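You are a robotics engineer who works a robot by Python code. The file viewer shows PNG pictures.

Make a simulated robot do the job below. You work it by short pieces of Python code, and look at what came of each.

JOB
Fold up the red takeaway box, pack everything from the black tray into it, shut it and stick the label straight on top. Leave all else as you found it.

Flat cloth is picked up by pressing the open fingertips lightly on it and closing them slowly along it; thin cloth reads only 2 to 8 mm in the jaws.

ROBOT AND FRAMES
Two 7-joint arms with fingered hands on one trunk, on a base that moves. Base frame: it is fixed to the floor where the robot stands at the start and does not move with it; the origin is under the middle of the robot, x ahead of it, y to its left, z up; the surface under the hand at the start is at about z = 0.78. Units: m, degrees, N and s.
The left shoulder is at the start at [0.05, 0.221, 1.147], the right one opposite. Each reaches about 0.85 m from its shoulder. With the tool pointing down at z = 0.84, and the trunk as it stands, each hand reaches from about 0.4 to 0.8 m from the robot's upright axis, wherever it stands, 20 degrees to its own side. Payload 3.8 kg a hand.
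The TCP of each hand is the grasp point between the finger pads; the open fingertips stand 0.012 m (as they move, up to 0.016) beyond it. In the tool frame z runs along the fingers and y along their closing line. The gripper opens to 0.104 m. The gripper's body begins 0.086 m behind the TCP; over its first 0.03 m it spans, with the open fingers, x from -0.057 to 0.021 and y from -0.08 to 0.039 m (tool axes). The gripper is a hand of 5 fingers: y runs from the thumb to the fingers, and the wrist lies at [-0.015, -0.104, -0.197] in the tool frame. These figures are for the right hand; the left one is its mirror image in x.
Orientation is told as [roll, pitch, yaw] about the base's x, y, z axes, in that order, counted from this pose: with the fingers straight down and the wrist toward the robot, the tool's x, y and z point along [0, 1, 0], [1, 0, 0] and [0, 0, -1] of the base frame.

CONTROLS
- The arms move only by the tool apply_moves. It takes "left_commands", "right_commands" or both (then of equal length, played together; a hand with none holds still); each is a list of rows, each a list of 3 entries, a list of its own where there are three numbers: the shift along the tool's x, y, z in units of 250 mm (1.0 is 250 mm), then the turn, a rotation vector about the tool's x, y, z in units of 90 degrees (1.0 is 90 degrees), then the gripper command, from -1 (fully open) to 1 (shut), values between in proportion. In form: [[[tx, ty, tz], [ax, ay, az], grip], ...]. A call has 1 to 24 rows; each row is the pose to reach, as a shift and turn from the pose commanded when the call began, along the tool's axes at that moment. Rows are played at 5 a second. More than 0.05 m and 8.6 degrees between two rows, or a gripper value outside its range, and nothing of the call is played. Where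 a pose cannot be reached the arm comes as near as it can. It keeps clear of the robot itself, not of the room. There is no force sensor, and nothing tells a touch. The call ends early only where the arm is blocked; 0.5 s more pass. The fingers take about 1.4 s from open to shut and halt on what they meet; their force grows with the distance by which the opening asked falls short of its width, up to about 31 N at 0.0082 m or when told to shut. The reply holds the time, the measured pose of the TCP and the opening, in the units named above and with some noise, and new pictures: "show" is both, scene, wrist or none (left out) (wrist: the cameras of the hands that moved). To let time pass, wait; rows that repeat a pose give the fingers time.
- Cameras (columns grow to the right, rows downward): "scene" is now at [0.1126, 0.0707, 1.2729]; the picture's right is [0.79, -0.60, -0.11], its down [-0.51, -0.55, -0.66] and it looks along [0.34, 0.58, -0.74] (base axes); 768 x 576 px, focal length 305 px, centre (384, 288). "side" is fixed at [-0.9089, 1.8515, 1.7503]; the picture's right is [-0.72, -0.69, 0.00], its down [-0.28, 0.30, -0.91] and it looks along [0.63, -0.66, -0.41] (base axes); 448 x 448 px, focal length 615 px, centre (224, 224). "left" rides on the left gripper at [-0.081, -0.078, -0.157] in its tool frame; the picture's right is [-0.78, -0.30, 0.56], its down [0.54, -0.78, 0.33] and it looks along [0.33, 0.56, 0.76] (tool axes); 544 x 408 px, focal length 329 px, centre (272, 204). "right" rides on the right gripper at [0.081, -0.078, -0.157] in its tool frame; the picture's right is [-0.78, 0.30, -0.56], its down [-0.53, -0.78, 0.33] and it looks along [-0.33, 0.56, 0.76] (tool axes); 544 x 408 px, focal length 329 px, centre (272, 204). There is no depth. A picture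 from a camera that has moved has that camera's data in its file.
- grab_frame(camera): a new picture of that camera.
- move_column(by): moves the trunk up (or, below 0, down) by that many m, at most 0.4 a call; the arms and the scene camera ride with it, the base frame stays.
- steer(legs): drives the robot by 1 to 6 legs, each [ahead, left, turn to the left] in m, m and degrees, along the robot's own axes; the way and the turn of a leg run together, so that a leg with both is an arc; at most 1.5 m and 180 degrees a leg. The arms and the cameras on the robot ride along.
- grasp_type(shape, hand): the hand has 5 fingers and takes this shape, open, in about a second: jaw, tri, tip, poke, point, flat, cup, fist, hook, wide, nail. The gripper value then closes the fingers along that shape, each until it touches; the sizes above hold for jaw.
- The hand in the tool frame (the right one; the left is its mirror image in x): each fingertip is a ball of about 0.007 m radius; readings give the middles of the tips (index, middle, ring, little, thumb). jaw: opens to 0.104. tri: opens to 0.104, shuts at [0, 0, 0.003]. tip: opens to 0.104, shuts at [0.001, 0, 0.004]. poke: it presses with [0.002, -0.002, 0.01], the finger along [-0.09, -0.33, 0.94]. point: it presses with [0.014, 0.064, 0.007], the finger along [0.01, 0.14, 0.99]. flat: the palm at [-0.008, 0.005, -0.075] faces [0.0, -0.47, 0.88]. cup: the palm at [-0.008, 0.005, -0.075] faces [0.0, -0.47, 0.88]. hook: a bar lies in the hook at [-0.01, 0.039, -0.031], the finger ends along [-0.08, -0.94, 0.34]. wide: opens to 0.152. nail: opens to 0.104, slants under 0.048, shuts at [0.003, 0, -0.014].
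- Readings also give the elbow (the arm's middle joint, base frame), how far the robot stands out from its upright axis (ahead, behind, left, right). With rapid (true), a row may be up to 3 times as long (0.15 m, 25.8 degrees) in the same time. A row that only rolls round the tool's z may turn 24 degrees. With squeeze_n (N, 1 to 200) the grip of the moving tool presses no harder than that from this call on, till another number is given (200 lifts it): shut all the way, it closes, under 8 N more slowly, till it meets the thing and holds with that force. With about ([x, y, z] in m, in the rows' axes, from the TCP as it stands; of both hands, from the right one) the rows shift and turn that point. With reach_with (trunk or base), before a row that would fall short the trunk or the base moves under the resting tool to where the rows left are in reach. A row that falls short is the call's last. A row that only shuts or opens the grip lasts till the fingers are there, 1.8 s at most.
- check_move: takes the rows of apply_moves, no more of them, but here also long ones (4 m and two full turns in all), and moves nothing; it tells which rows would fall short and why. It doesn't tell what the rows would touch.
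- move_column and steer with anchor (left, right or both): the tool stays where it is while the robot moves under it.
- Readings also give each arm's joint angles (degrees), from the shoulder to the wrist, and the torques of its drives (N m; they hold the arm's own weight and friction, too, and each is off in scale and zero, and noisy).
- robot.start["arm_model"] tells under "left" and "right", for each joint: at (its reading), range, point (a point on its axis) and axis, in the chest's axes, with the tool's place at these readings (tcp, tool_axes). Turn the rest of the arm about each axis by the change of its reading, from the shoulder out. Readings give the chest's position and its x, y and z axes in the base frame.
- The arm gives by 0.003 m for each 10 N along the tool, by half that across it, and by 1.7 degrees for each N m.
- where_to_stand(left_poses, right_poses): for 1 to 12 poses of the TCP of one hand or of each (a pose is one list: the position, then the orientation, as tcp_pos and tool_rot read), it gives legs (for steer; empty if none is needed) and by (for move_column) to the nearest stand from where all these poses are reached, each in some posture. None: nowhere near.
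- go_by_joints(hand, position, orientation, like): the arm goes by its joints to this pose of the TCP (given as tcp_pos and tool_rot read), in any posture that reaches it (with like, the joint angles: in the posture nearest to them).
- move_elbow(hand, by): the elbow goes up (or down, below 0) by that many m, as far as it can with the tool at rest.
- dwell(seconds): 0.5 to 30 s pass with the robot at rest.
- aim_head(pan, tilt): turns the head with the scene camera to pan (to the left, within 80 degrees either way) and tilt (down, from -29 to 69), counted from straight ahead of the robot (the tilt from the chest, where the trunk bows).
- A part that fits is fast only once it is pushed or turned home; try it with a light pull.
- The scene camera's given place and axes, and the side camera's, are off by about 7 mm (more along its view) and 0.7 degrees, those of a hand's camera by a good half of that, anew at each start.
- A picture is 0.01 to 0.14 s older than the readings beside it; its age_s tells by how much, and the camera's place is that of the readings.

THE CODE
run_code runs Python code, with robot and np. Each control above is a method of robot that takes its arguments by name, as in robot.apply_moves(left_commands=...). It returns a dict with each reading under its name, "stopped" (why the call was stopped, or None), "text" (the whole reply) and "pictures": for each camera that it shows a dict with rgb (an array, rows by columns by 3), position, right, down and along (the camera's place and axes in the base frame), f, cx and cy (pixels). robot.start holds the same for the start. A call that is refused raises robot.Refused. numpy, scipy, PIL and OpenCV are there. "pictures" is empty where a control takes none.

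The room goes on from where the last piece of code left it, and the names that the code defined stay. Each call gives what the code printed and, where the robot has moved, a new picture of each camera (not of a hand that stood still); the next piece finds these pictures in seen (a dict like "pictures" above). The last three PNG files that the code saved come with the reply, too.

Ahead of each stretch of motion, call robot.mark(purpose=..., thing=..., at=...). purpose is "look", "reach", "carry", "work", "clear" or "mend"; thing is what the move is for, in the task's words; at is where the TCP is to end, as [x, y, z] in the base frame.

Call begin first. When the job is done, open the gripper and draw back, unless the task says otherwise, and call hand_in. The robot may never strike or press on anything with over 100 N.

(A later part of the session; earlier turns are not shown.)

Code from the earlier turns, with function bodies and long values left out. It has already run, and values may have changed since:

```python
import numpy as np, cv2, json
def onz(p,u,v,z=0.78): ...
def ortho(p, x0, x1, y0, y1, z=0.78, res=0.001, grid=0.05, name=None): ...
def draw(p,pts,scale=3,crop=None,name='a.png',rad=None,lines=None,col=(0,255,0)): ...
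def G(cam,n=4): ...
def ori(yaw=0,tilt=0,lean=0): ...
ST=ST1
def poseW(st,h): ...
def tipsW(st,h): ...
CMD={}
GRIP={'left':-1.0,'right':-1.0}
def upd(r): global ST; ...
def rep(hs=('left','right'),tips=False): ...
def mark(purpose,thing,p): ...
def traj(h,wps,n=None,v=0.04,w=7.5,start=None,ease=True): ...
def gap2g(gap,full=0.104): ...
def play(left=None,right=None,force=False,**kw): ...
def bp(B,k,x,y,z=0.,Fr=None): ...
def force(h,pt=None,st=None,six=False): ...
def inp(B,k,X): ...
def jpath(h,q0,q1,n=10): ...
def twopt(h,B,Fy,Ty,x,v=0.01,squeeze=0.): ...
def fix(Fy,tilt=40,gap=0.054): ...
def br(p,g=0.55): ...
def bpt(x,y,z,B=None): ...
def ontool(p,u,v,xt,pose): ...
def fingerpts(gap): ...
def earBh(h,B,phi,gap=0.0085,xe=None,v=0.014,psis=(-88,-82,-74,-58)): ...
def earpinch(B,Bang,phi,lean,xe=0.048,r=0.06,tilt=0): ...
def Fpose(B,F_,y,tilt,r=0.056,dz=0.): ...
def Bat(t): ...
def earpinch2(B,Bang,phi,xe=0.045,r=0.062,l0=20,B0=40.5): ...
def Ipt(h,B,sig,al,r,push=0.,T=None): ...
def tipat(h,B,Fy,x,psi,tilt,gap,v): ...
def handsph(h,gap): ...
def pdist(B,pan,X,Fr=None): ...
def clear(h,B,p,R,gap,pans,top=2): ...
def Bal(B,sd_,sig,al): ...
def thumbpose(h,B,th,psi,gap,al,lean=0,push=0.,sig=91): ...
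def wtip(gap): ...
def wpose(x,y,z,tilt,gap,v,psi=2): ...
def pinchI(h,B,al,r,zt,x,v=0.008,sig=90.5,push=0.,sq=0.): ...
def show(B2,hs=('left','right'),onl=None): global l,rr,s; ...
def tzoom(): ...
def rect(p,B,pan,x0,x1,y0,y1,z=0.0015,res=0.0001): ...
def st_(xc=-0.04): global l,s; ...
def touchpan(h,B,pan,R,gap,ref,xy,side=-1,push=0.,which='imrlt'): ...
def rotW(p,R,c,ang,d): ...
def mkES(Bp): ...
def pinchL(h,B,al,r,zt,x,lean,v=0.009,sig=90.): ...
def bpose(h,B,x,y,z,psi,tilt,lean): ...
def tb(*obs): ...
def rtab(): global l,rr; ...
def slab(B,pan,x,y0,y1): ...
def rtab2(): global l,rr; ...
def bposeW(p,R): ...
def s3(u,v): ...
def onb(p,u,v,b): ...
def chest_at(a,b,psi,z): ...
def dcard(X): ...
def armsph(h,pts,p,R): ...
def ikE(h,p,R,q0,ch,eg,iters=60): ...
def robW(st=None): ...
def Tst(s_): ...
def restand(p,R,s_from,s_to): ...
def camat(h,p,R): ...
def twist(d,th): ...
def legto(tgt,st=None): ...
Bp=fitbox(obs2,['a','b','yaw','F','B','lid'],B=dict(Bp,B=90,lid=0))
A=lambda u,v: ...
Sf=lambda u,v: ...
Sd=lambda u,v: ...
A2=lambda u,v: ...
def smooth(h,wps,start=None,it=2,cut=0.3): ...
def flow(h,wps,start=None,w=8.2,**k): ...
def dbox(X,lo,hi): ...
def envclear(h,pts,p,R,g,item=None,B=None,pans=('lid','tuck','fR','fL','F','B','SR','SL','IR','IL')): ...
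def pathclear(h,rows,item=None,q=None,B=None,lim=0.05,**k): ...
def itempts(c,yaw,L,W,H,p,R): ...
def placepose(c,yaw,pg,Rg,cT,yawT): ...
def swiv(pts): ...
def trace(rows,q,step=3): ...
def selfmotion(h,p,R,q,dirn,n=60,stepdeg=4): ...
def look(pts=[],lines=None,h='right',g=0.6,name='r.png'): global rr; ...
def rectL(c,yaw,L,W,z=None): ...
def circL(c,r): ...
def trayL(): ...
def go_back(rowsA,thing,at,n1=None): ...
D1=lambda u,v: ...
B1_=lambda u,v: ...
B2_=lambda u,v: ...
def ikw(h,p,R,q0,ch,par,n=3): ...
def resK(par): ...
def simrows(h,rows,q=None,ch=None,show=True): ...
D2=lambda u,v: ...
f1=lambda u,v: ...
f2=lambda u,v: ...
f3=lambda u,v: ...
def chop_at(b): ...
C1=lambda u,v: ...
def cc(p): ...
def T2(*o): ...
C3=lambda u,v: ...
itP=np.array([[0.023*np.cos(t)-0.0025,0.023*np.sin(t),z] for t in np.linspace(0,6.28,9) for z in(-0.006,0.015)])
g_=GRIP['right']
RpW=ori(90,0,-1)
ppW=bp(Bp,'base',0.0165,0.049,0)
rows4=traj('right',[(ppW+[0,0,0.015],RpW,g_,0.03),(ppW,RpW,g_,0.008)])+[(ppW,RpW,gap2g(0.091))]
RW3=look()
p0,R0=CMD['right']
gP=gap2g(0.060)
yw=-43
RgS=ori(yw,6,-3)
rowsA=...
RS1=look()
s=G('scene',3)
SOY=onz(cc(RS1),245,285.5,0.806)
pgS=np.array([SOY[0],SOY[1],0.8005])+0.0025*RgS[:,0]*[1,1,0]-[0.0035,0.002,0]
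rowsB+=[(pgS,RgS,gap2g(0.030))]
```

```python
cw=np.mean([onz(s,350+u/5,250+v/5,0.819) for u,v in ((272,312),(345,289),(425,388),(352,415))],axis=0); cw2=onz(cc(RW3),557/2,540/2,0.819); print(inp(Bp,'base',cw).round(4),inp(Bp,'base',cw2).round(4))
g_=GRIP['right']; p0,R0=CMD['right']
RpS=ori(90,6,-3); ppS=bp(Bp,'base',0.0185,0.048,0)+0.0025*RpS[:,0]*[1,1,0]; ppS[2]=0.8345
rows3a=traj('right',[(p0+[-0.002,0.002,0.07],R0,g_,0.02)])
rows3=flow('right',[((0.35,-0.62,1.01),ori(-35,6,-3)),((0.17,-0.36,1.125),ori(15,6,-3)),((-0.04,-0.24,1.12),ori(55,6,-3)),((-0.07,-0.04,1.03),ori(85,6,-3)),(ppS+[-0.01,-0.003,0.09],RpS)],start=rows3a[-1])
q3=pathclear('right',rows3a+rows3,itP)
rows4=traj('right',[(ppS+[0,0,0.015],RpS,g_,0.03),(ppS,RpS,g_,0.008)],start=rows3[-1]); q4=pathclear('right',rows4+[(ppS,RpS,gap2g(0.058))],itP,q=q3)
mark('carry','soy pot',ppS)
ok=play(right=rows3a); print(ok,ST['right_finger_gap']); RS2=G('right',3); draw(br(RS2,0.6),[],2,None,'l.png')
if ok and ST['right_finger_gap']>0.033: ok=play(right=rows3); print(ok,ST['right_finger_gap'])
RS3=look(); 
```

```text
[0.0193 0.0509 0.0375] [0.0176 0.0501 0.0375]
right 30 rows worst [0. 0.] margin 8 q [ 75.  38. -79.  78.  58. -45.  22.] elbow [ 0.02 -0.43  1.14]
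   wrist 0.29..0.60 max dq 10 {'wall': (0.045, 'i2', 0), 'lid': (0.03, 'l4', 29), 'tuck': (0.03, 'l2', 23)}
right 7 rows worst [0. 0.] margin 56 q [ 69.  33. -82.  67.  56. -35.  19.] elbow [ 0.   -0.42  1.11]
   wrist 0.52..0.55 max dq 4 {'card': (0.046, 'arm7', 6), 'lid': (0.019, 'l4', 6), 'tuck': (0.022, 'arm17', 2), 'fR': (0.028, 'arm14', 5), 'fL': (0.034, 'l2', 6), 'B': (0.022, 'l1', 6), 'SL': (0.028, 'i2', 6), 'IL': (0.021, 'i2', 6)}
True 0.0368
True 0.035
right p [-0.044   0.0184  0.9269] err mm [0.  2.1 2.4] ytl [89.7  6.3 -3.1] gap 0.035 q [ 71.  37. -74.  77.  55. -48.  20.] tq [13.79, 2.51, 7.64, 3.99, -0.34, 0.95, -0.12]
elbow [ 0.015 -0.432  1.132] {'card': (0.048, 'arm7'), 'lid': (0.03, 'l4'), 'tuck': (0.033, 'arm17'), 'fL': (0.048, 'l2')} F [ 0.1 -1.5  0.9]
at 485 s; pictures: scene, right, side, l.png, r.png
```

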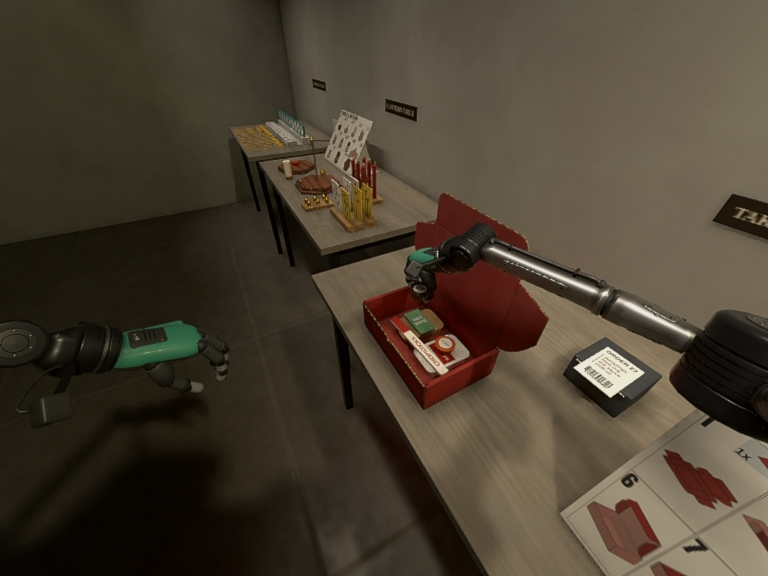

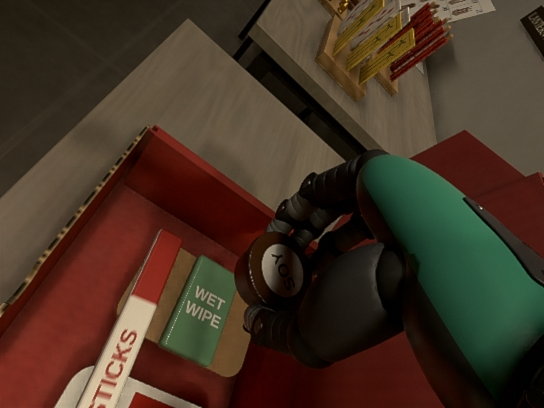

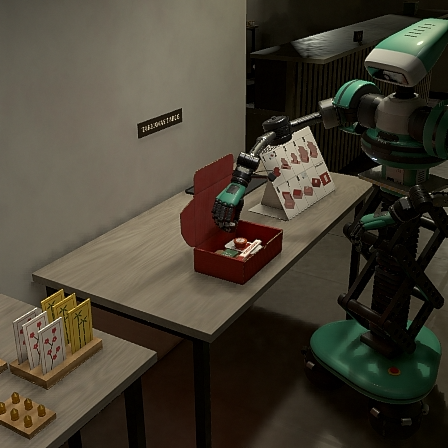

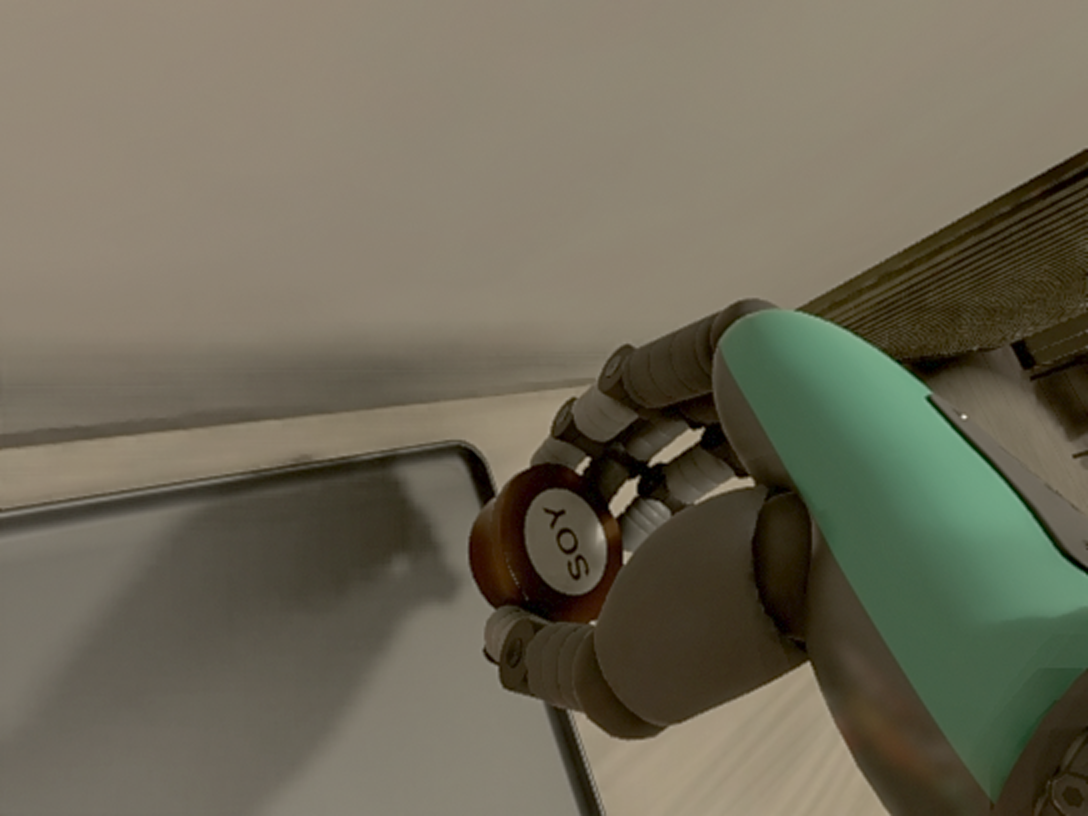

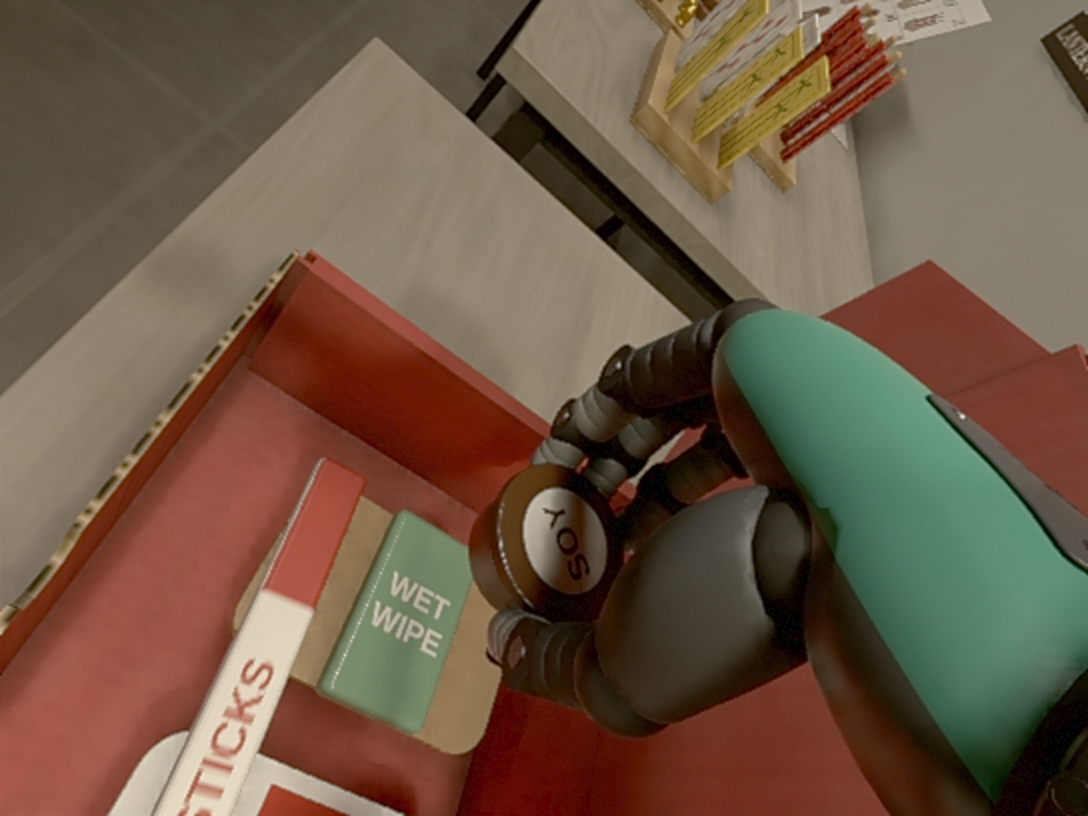

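```python
p,R=poseW(ST,'right'); c_=onz(cc(RS3),565/2,541/2,p[2]+0.006); off=c_-CMD['right'][0]; print(off.round(4))
ppS=bp(Bp,'base',0.0182,0.050,0)-off*[1,1,0]; ppS[2]=0.8322
rows4=traj('right',[(ppS+[0,0,0.015],RpS,g_,0.03),(ppS,RpS,g_,0.008)])
print(play(right=rows4)); rep(['right'],False); print(force('right'))
print(play(right=[(ppS,RpS,gap2g(0.060))])); look()
```

```text
[-0.0002  0.0005  0.0084]
True
right p [-0.0318  0.0221  0.8383] err mm [-0.2  1.3  6.1] ytl [90.3  6.3 -3.2] gap 0.0357 q [ 66.  32. -76.  65.  55. -36.  15.] tq [10.13, 1.56, 4.0, 3.0, -0.03, 0.34, -0.22]
[ 0.7 -3.1  8.8]
True
right p [-0.0336  0.0222  0.836 ] err mm [-2.   1.4  3.8] ytl [90.2  6.2 -3.1] gap 0.0651 q [ 66.  32. -76.  65.  56. -36.  15.] tq [11.77, 2.69, 5.22, 3.71, -0.01, 0.54, -0.21]
elbow [-0.005 -0.421  1.099] {'card': (0.047, 'arm7'), 'lid': (0.018, 'arm17'), 'tuck': (0.023, 'arm17'), 'fR': (0.027, 'arm14'), 'fL': (0.031, 'l2'), 'B': (0.022, 'l1'), 'SL': (0.024, 'm2'), 'IL': (0.017, 'm2')} F [ 0.7 -1.   4.4]
at 488 s; pictures: scene, right, side, r.png
```

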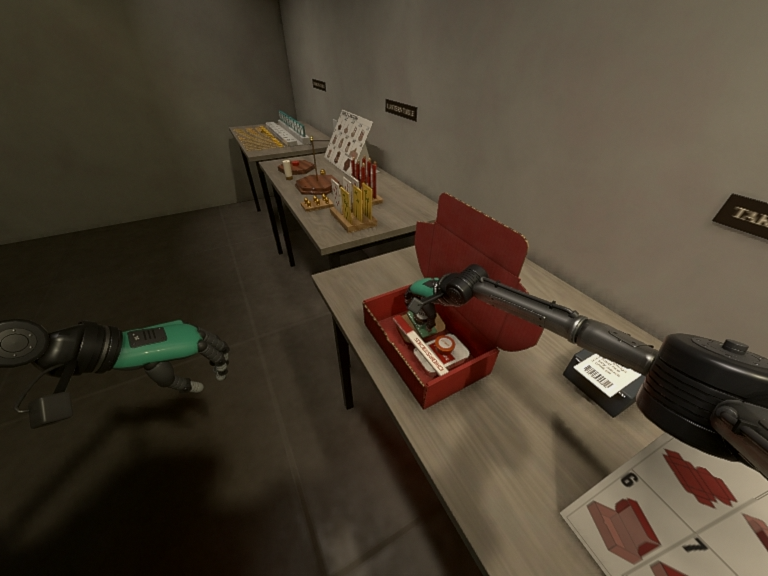

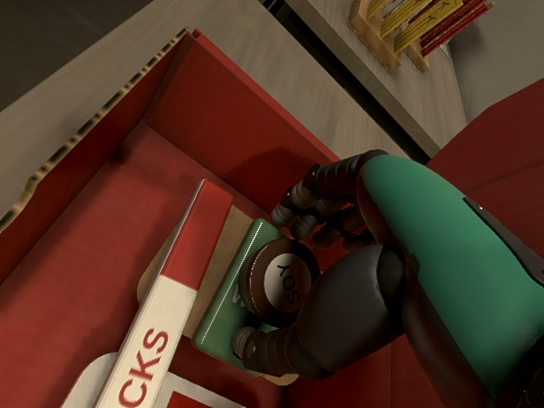

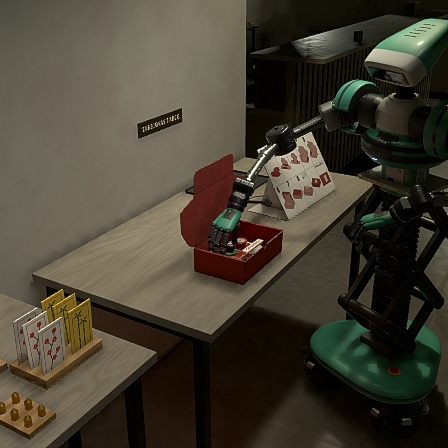

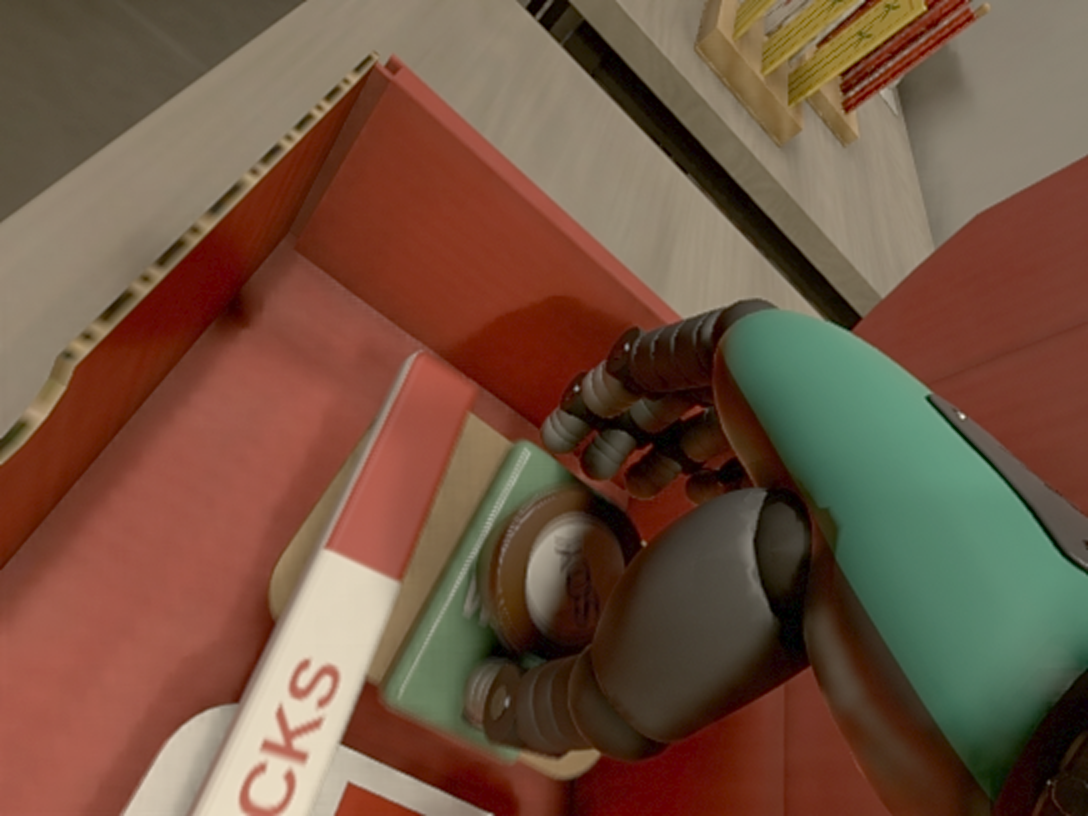

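```python
RS4=G('right',4); draw(br(RS4,0.5),[],5,(150,170,370,400),'r.png')
s=G('scene',4); draw(br(s,0.6),[],8,(370,270,490,390),'s.png')
print(np.array([inp(Bp,'base',t) for t in tipsW(ST,'right')]).round(4))
```

```text
[[0.0102 0.0883 0.0535]
 [0.0283 0.088  0.0557]
 [0.0438 0.0887 0.0597]
 [0.057  0.0889 0.0735]
 [0.017  0.0072 0.0464]]
at 491 s; pictures: r.png, s.png
```

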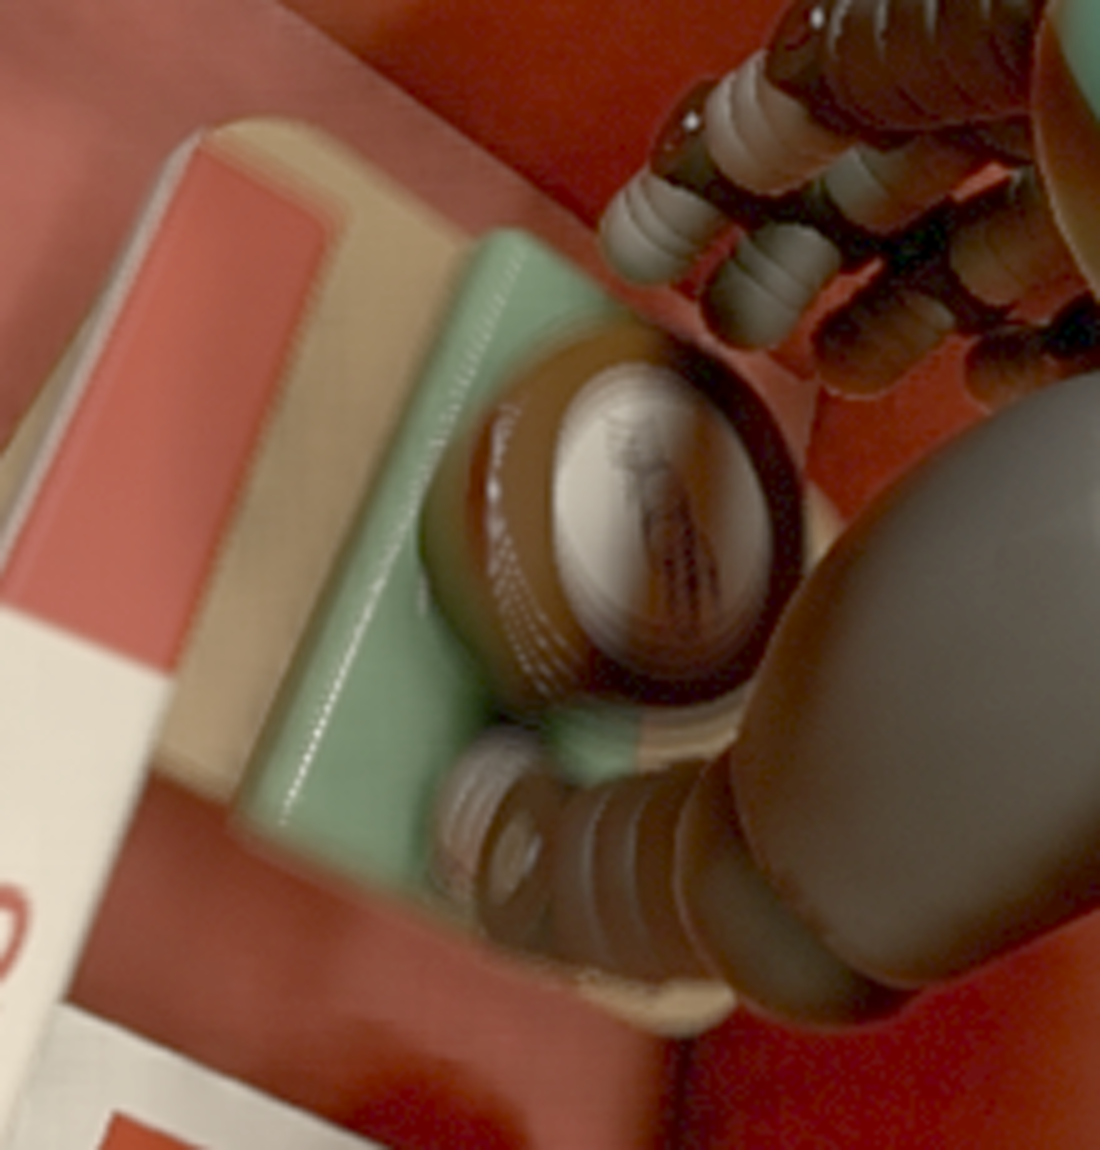

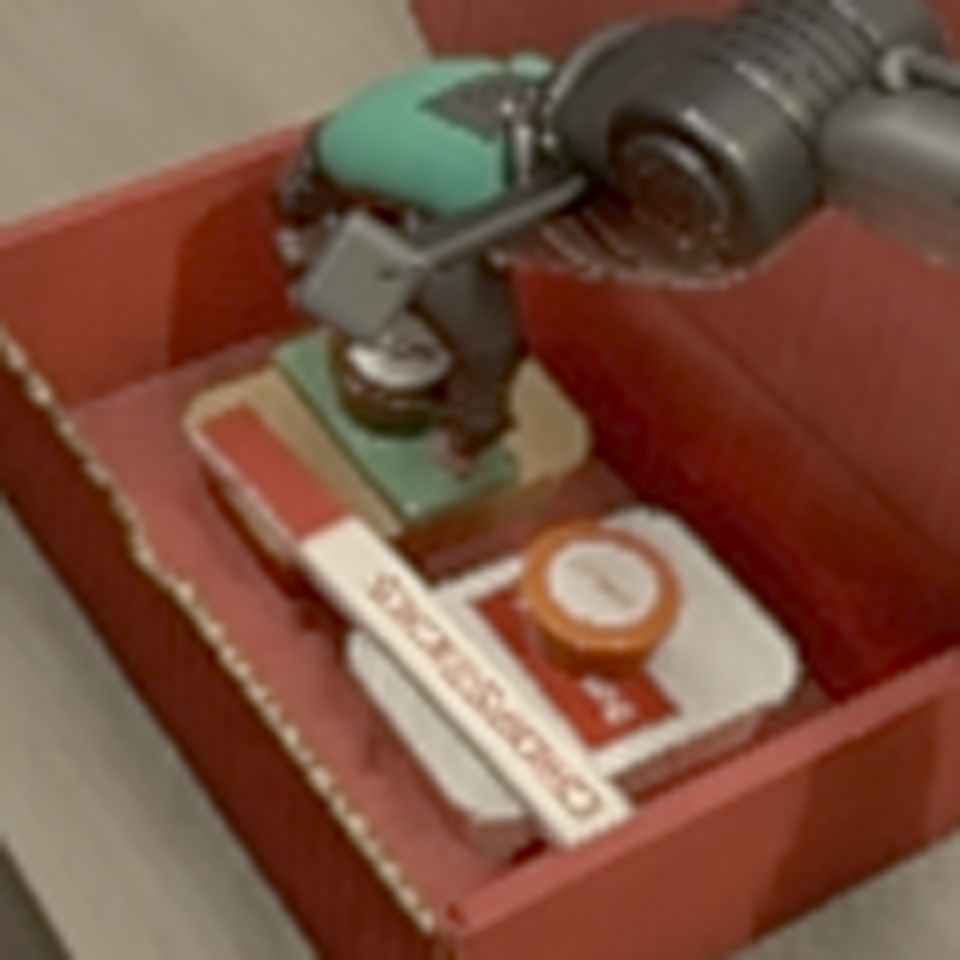

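```python
p0,R0=CMD['right']
mark('clear','soy pot',p0+[0,0,0.1])
print(play(right=traj('right',[(p0+[-0.002,0,0.03],R0,None,0.015),(p0+[-0.012,-0.01,0.11],R0,None,0.035)])))
RS5=look(); s=G('scene',4); draw(br(s,0.6),[],7,(355,270,505,410),'s.png')
```

```text
True
right p [-0.0431  0.0107  0.9436] err mm [ 0.6 -0.1  1.4] ytl [90.3  6.3 -3.2] gap 0.0615 q [ 73.  39. -74.  81.  57. -49.  20.] tq [14.35, 1.65, 8.26, 3.49, -0.19, 0.76, -0.18]
elbow [ 0.022 -0.439  1.138] {'card': (0.048, 'arm7'), 'lid': (0.029, 'l4'), 'tuck': (0.031, 'p2'), 'fL': (0.047, 'l2')} F [ 0.4  0.7 -0.7]
at 493 s; pictures: scene, right, side, r.png, s.png
```

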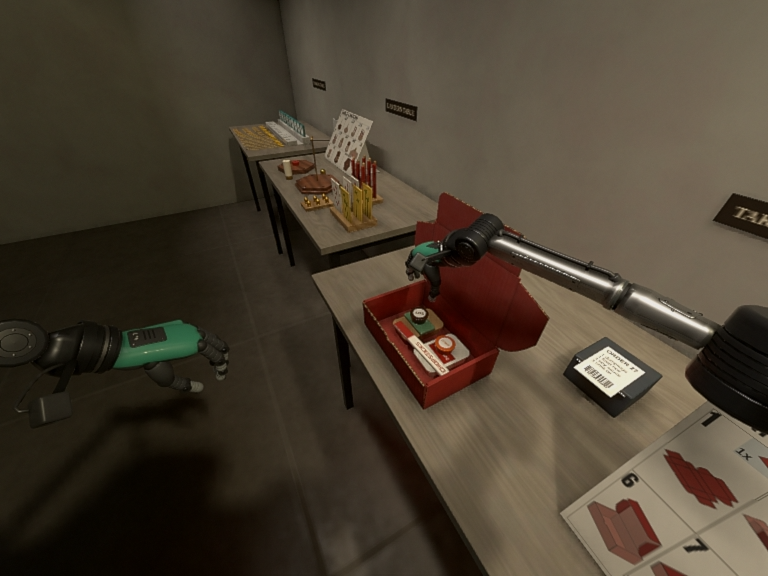

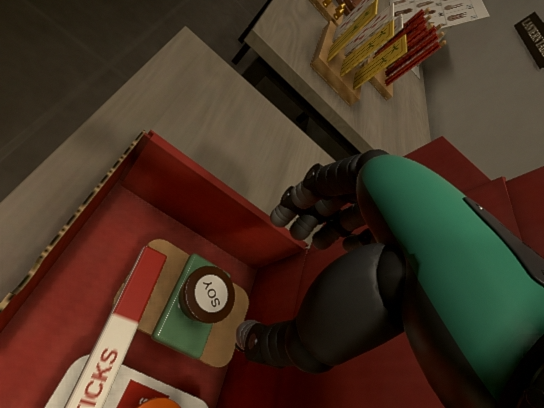

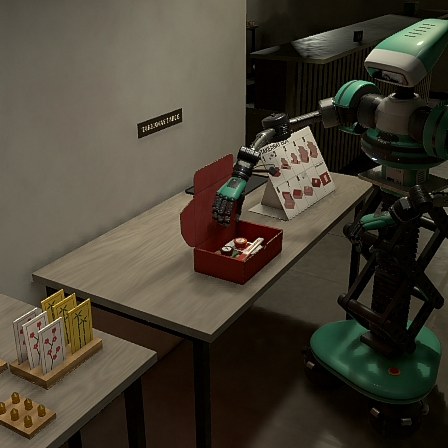

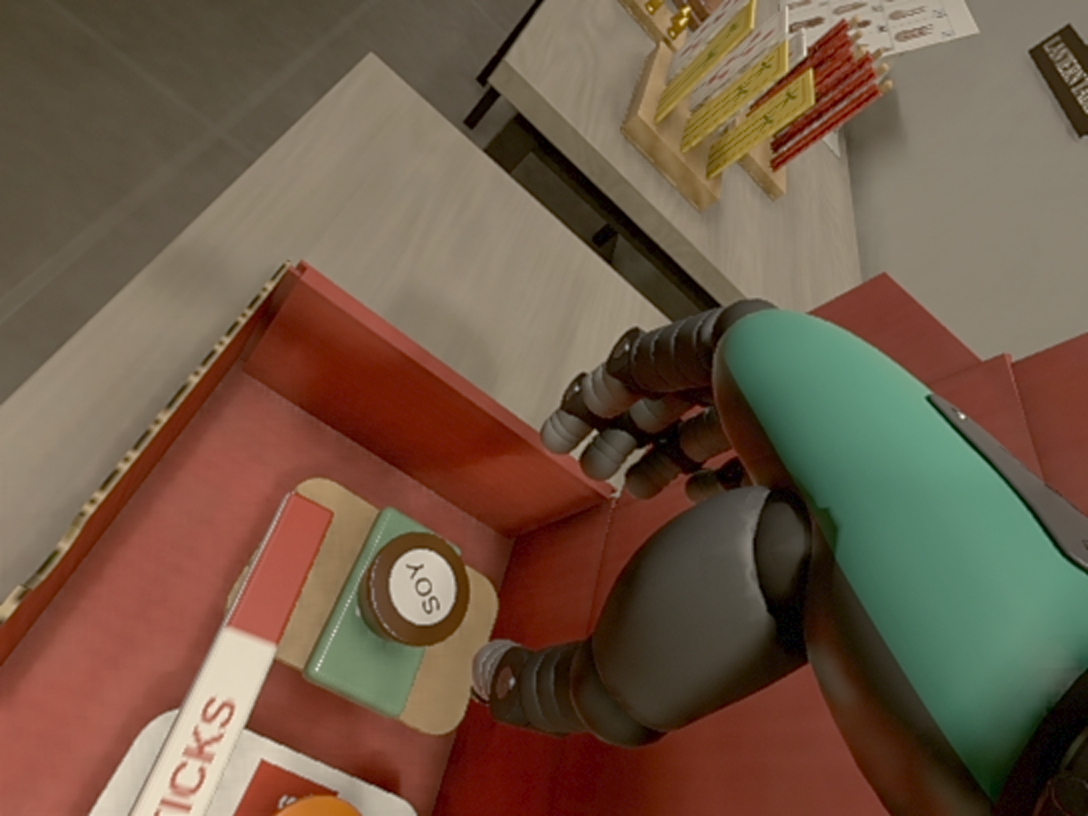

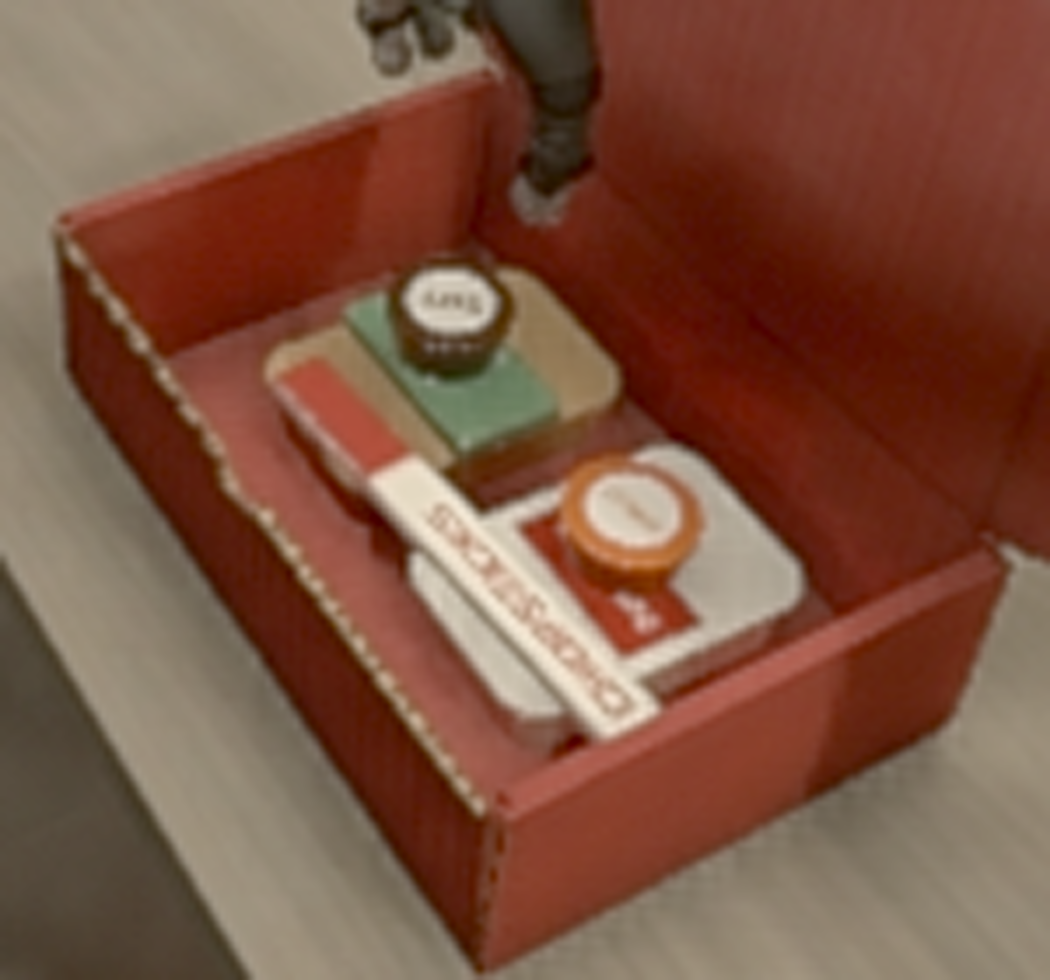

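```python
RS5=G('right',6); s=G('scene',8)
def bx(pic,u,v,z): return inp(Bp,'base',onz(pic,u,v,0.7815+z)).round(4)[:2]
c5=cc(RS5)
print('chop L',bx(c5,297/2,491/2,0.037),bx(c5,334/2,512/2,0.037),'red/white',bx(c5,226/2,626/2,0.037),bx(c5,278/2,645/2,0.037))
print('wipe',[bx(c5,u/2,v/2,0.037) for u,v in ((385,506),(460,550),(397,717),(307,677))],'soy',bx(c5,422/2,587/2,0.059))
S7=lambda u,v:(s,355+u/7,270+v/7)
print('scene chop',[bx(*S7(u,v),0.037) for u,v in ((280,378),(325,355),(372,475),(415,452),(595,740),(660,708))],'chilli',bx(*S7(632,510),0.048))
rect_=rect if False else None
ortho(br(s,0.6),-0.16,0.06,-0.19,0.13,z=0.8185,res=0.0003,grid=0.02,name='s.png')
ortho(br(c5,0.6),-0.16,0.06,-0.12,0.13,z=0.8185,res=0.0003,grid=0.02,name='r.png')
```

```text
chop L [-0.0411  0.0696] [-0.0231  0.0696] red/white [-0.0388  0.0114] [-0.0185  0.013 ]
wipe [array([-0.0038,  0.0842]), array([0.039 , 0.0844]), array([0.0381, 0.0076]), array([-0.003 ,  0.0072])] soy [0.0183 0.0504]
scene chop [array([-0.0409,  0.0702]), array([-0.0208,  0.0725]), array([-0.0363,  0.0158]), array([-0.0177,  0.0176]), array([-0.0333, -0.1061]), array([-0.0087, -0.1062])] chilli [ 0.0252 -0.0456]
at 493 s; pictures: s.png, r.png
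```

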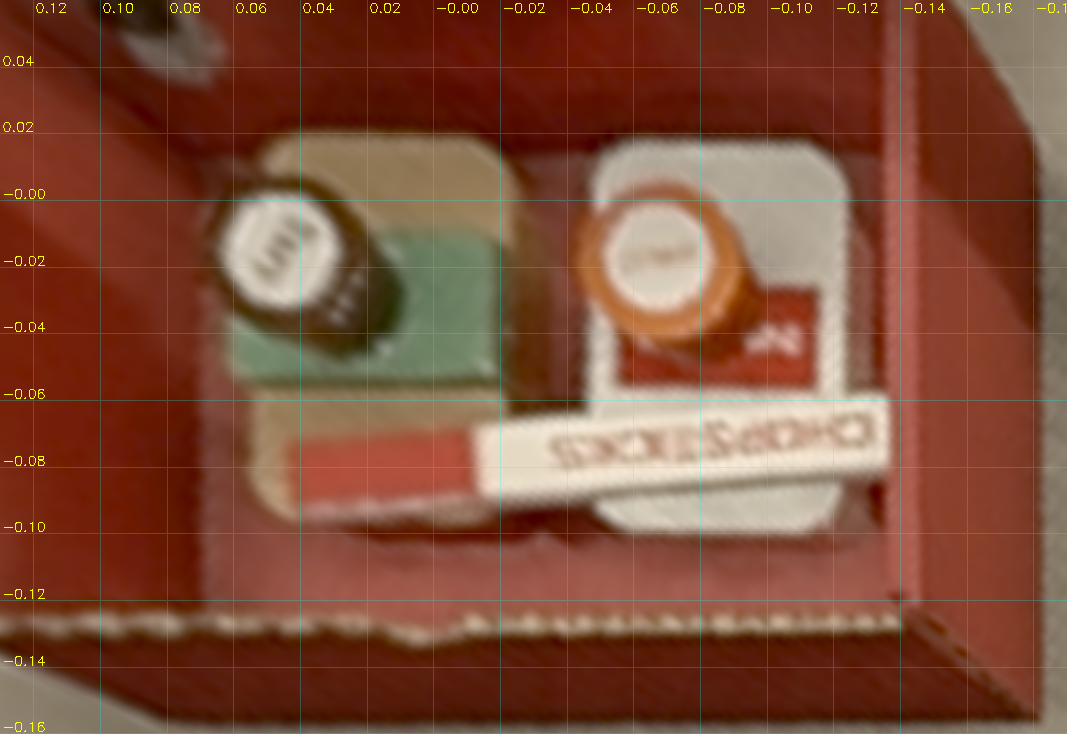

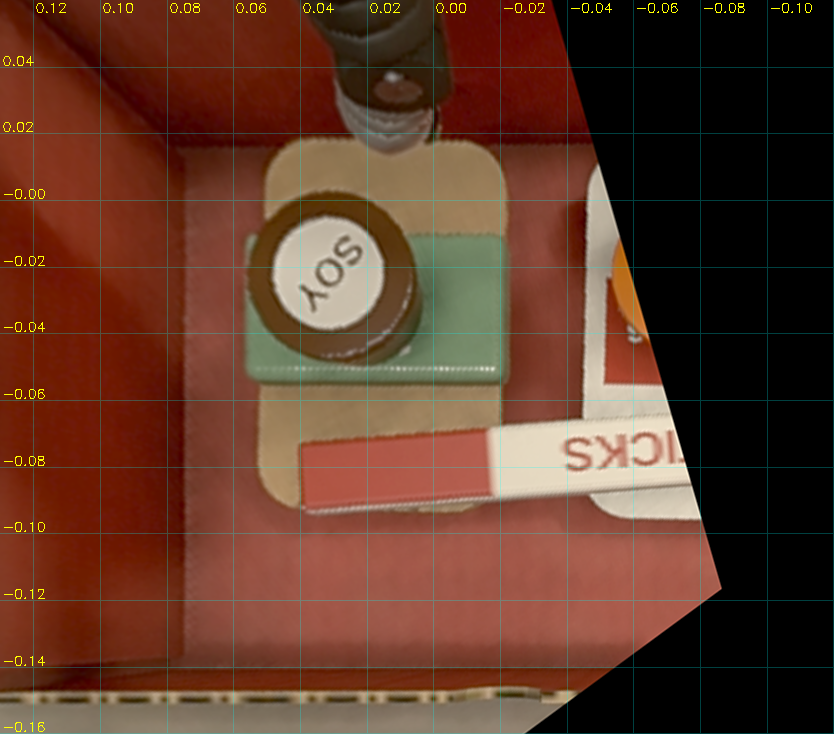

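```python
RM=ori(3.5,0,0); pM=bp(Bp,'base',-0.0275,-0.011,0); pM[2]=0.8225; gM=gap2g(0.032)
mark('mend','chopsticks',pM)
r=upd(robot.grasp_type(shape='tip',hand='right')); GRIP['right']=-1; print(ST['right_fingertips'],ST['right_finger_gap'])
p0,R0=CMD['right']
rowsM=flow('right',[(p0+[-0.03,-0.02,0.005],ori(60,3,-1),gap2g(0.06)),(pM+[-0.004,0,0.10],ori(15,0,0),gM),(pM+[0,0,0.045],RM,gM,0.03)])
pathclear('right',rowsM+traj('right',[(pM,RM,gM),(pM+[0,0.028,0],RM,gM)],start=rowsM[-1]))
print(play(right=rowsM)); print(ST['right_fingertips']); RM1=look(); s=G('scene',4); draw(br(s,0.6),[],7,(355,270,505,410),'s.png')
```

```text
[[0.0, 0.058, 0.0018], [-0.0092, -0.0029, -0.0461], [-0.0247, -0.006, -0.0503], [-0.0357, -0.0093, -0.0582], [-0.0008, -0.0589, 0.0005]] 0.0911
right 14 rows worst [0. 0.] margin 14 q [ 66.   7. -75.  49.  26. -91. 107.] elbow [-0.11 -0.35  1.09]
   wrist 0.49..0.59 max dq 14 {'card': (0.049, 'arm7', 0), 'lid': (0.032, 'l2', 0), 'tuck': (0.035, 'p2', 0), 'fL': (0.047, 'l2', 0), 'F': (0.017, 't2', 13)}
True
[[0.0006, 0.0229, 0.0039], [-0.0086, -0.0034, -0.0466], [-0.0258, -0.0074, -0.0552], [-0.0358, -0.0085, -0.0617], [0.0001, -0.0246, 0.0032]]
right p [-0.0769 -0.041   0.8669] err mm [ 0.4 -1.  -0.6] ytl [ 3.6 -0.1  0.2] gap 0.0329 q [  66.   16.  -72.   68.   27. -101.  108.] tq [14.39, -0.4, 6.06, 4.61, -0.62, -0.12, -0.08]
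elbow [-0.068 -0.374  1.087] {'lid': (0.06, 'r2'), 'F': (0.033, 't1')} F [ 0.6 -0.6 -0.5]
at 497 s; pictures: scene, right, side, r.png, s.png
```

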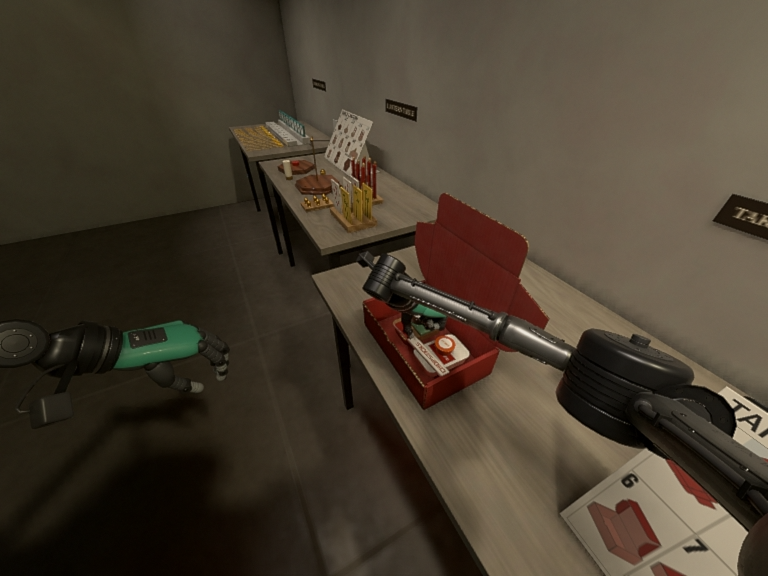

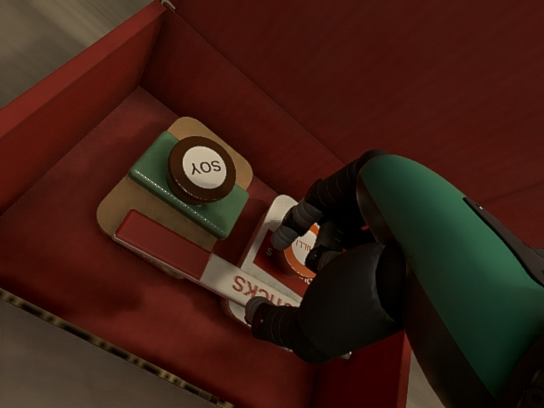

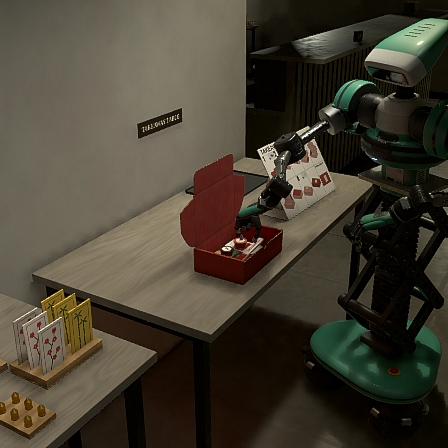

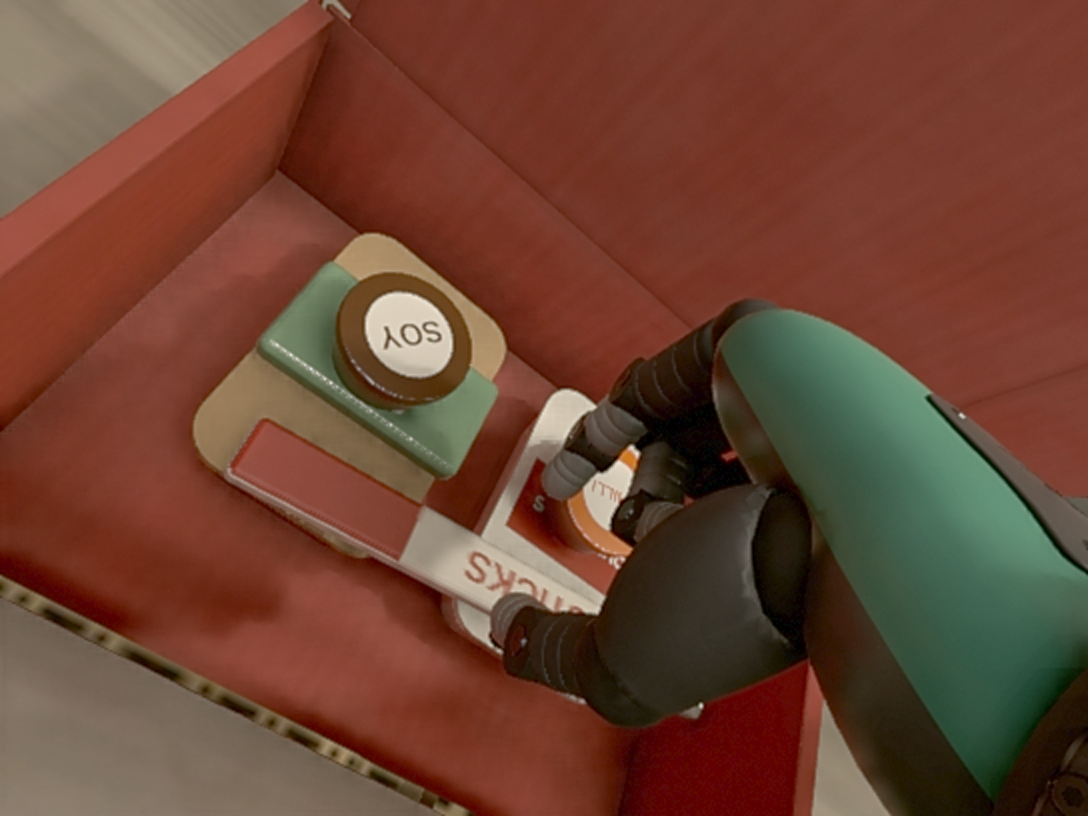

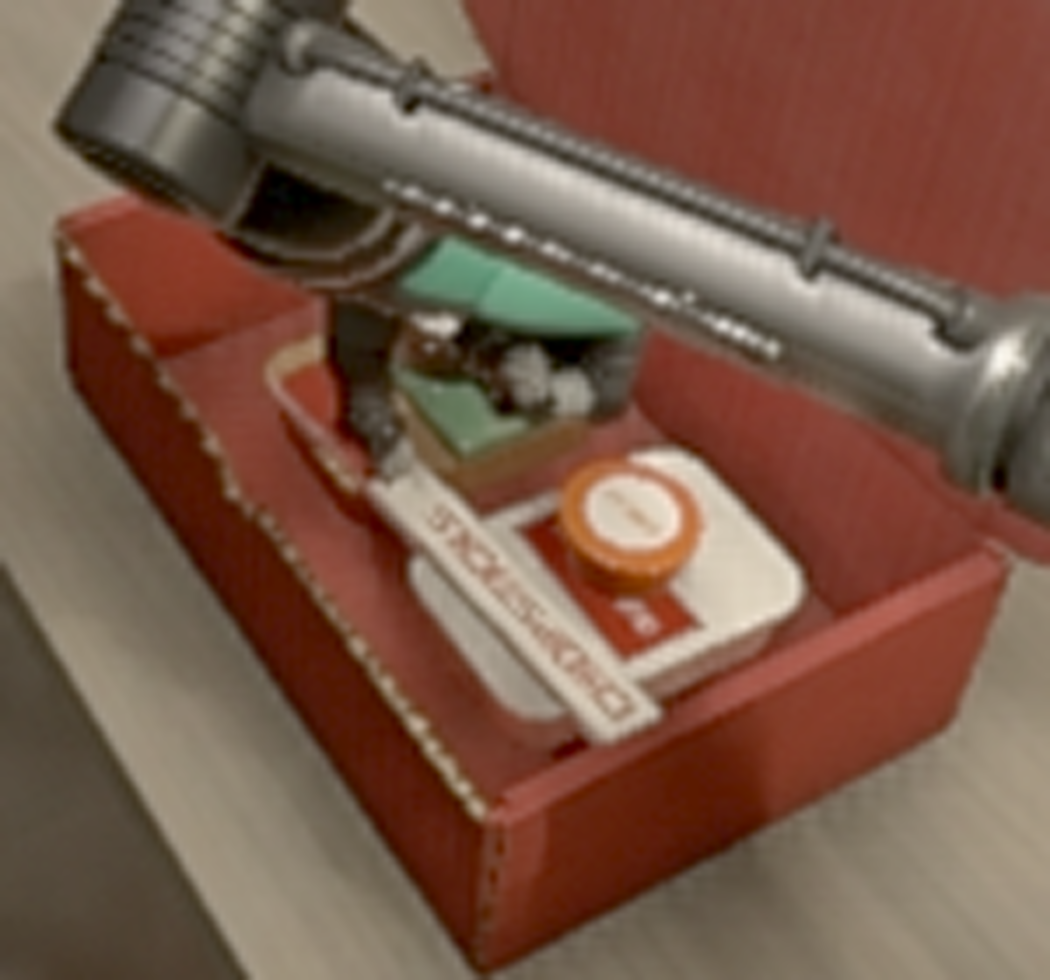

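```python
c6=cc(RM1); print(bx(c6,265/2,420/2,0.037),bx(c6,230/2,468/2,0.037),bx(c6,421/2,506/2,0.037),bx(c6,399/2,558/2,0.037))
pM=bp(Bp,'base',-0.0275,-0.0045,0); pM[2]=0.8205
rows=traj('right',[(pM,RM,gM,0.015)])+[(pM,RM,gap2g(0.010))]
ok=play(right=rows,squeeze_n=8); print(ok,ST['right_finger_gap'],force('right')); rep(['right'],False)
if ok and ST['right_finger_gap']>0.016:
    g_=GRIP['right']; pM2=pM+[-0.0015,0.028,0.003]
    ok=play(right=traj('right',[(pM+[0,0.003,0.004],RM,g_,0.004),(pM2+[0,-0.002,0.001],RM,g_,0.008),(pM2,RM,g_,0.004)])+[(pM2,RM,gap2g(0.028))]); print(ok)
RM2=look(); c6=cc(RM2); s=G('scene',4); draw(br(s,0.6),[],7,(355,270,505,410),'s.png')
```

```text
[-0.0266  0.0708] [-0.0448  0.0703] [-0.0224  0.0139] [-0.0413  0.012 ]
True 0.021 [-0.  -0.9  0.7]
right p [-0.0774 -0.034   0.8199] err mm [-0.1 -0.5 -0.6] ytl [ 3.7 -0.1  0.2] gap 0.021 q [ 63.  12. -73.  60.  24. -94. 109.] tq [13.99, -0.65, 4.93, 4.4, -0.69, -0.08, -0.14]
True
right p [-0.0784 -0.0043  0.8245] err mm [0.4 1.1 1. ] ytl [ 3.7 -0.1  0.2] gap 0.0265 q [ 66.   5. -72.  46.  24. -90. 105.] tq [14.66, -0.43, 3.89, 4.44, -0.67, -0.03, -0.13]
elbow [-0.115 -0.342  1.09 ] {'F': (0.017, 't2')} F [-0.2 -0.9  1.1]
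at 502 s; pictures: scene, right, side, r.png, s.png
```

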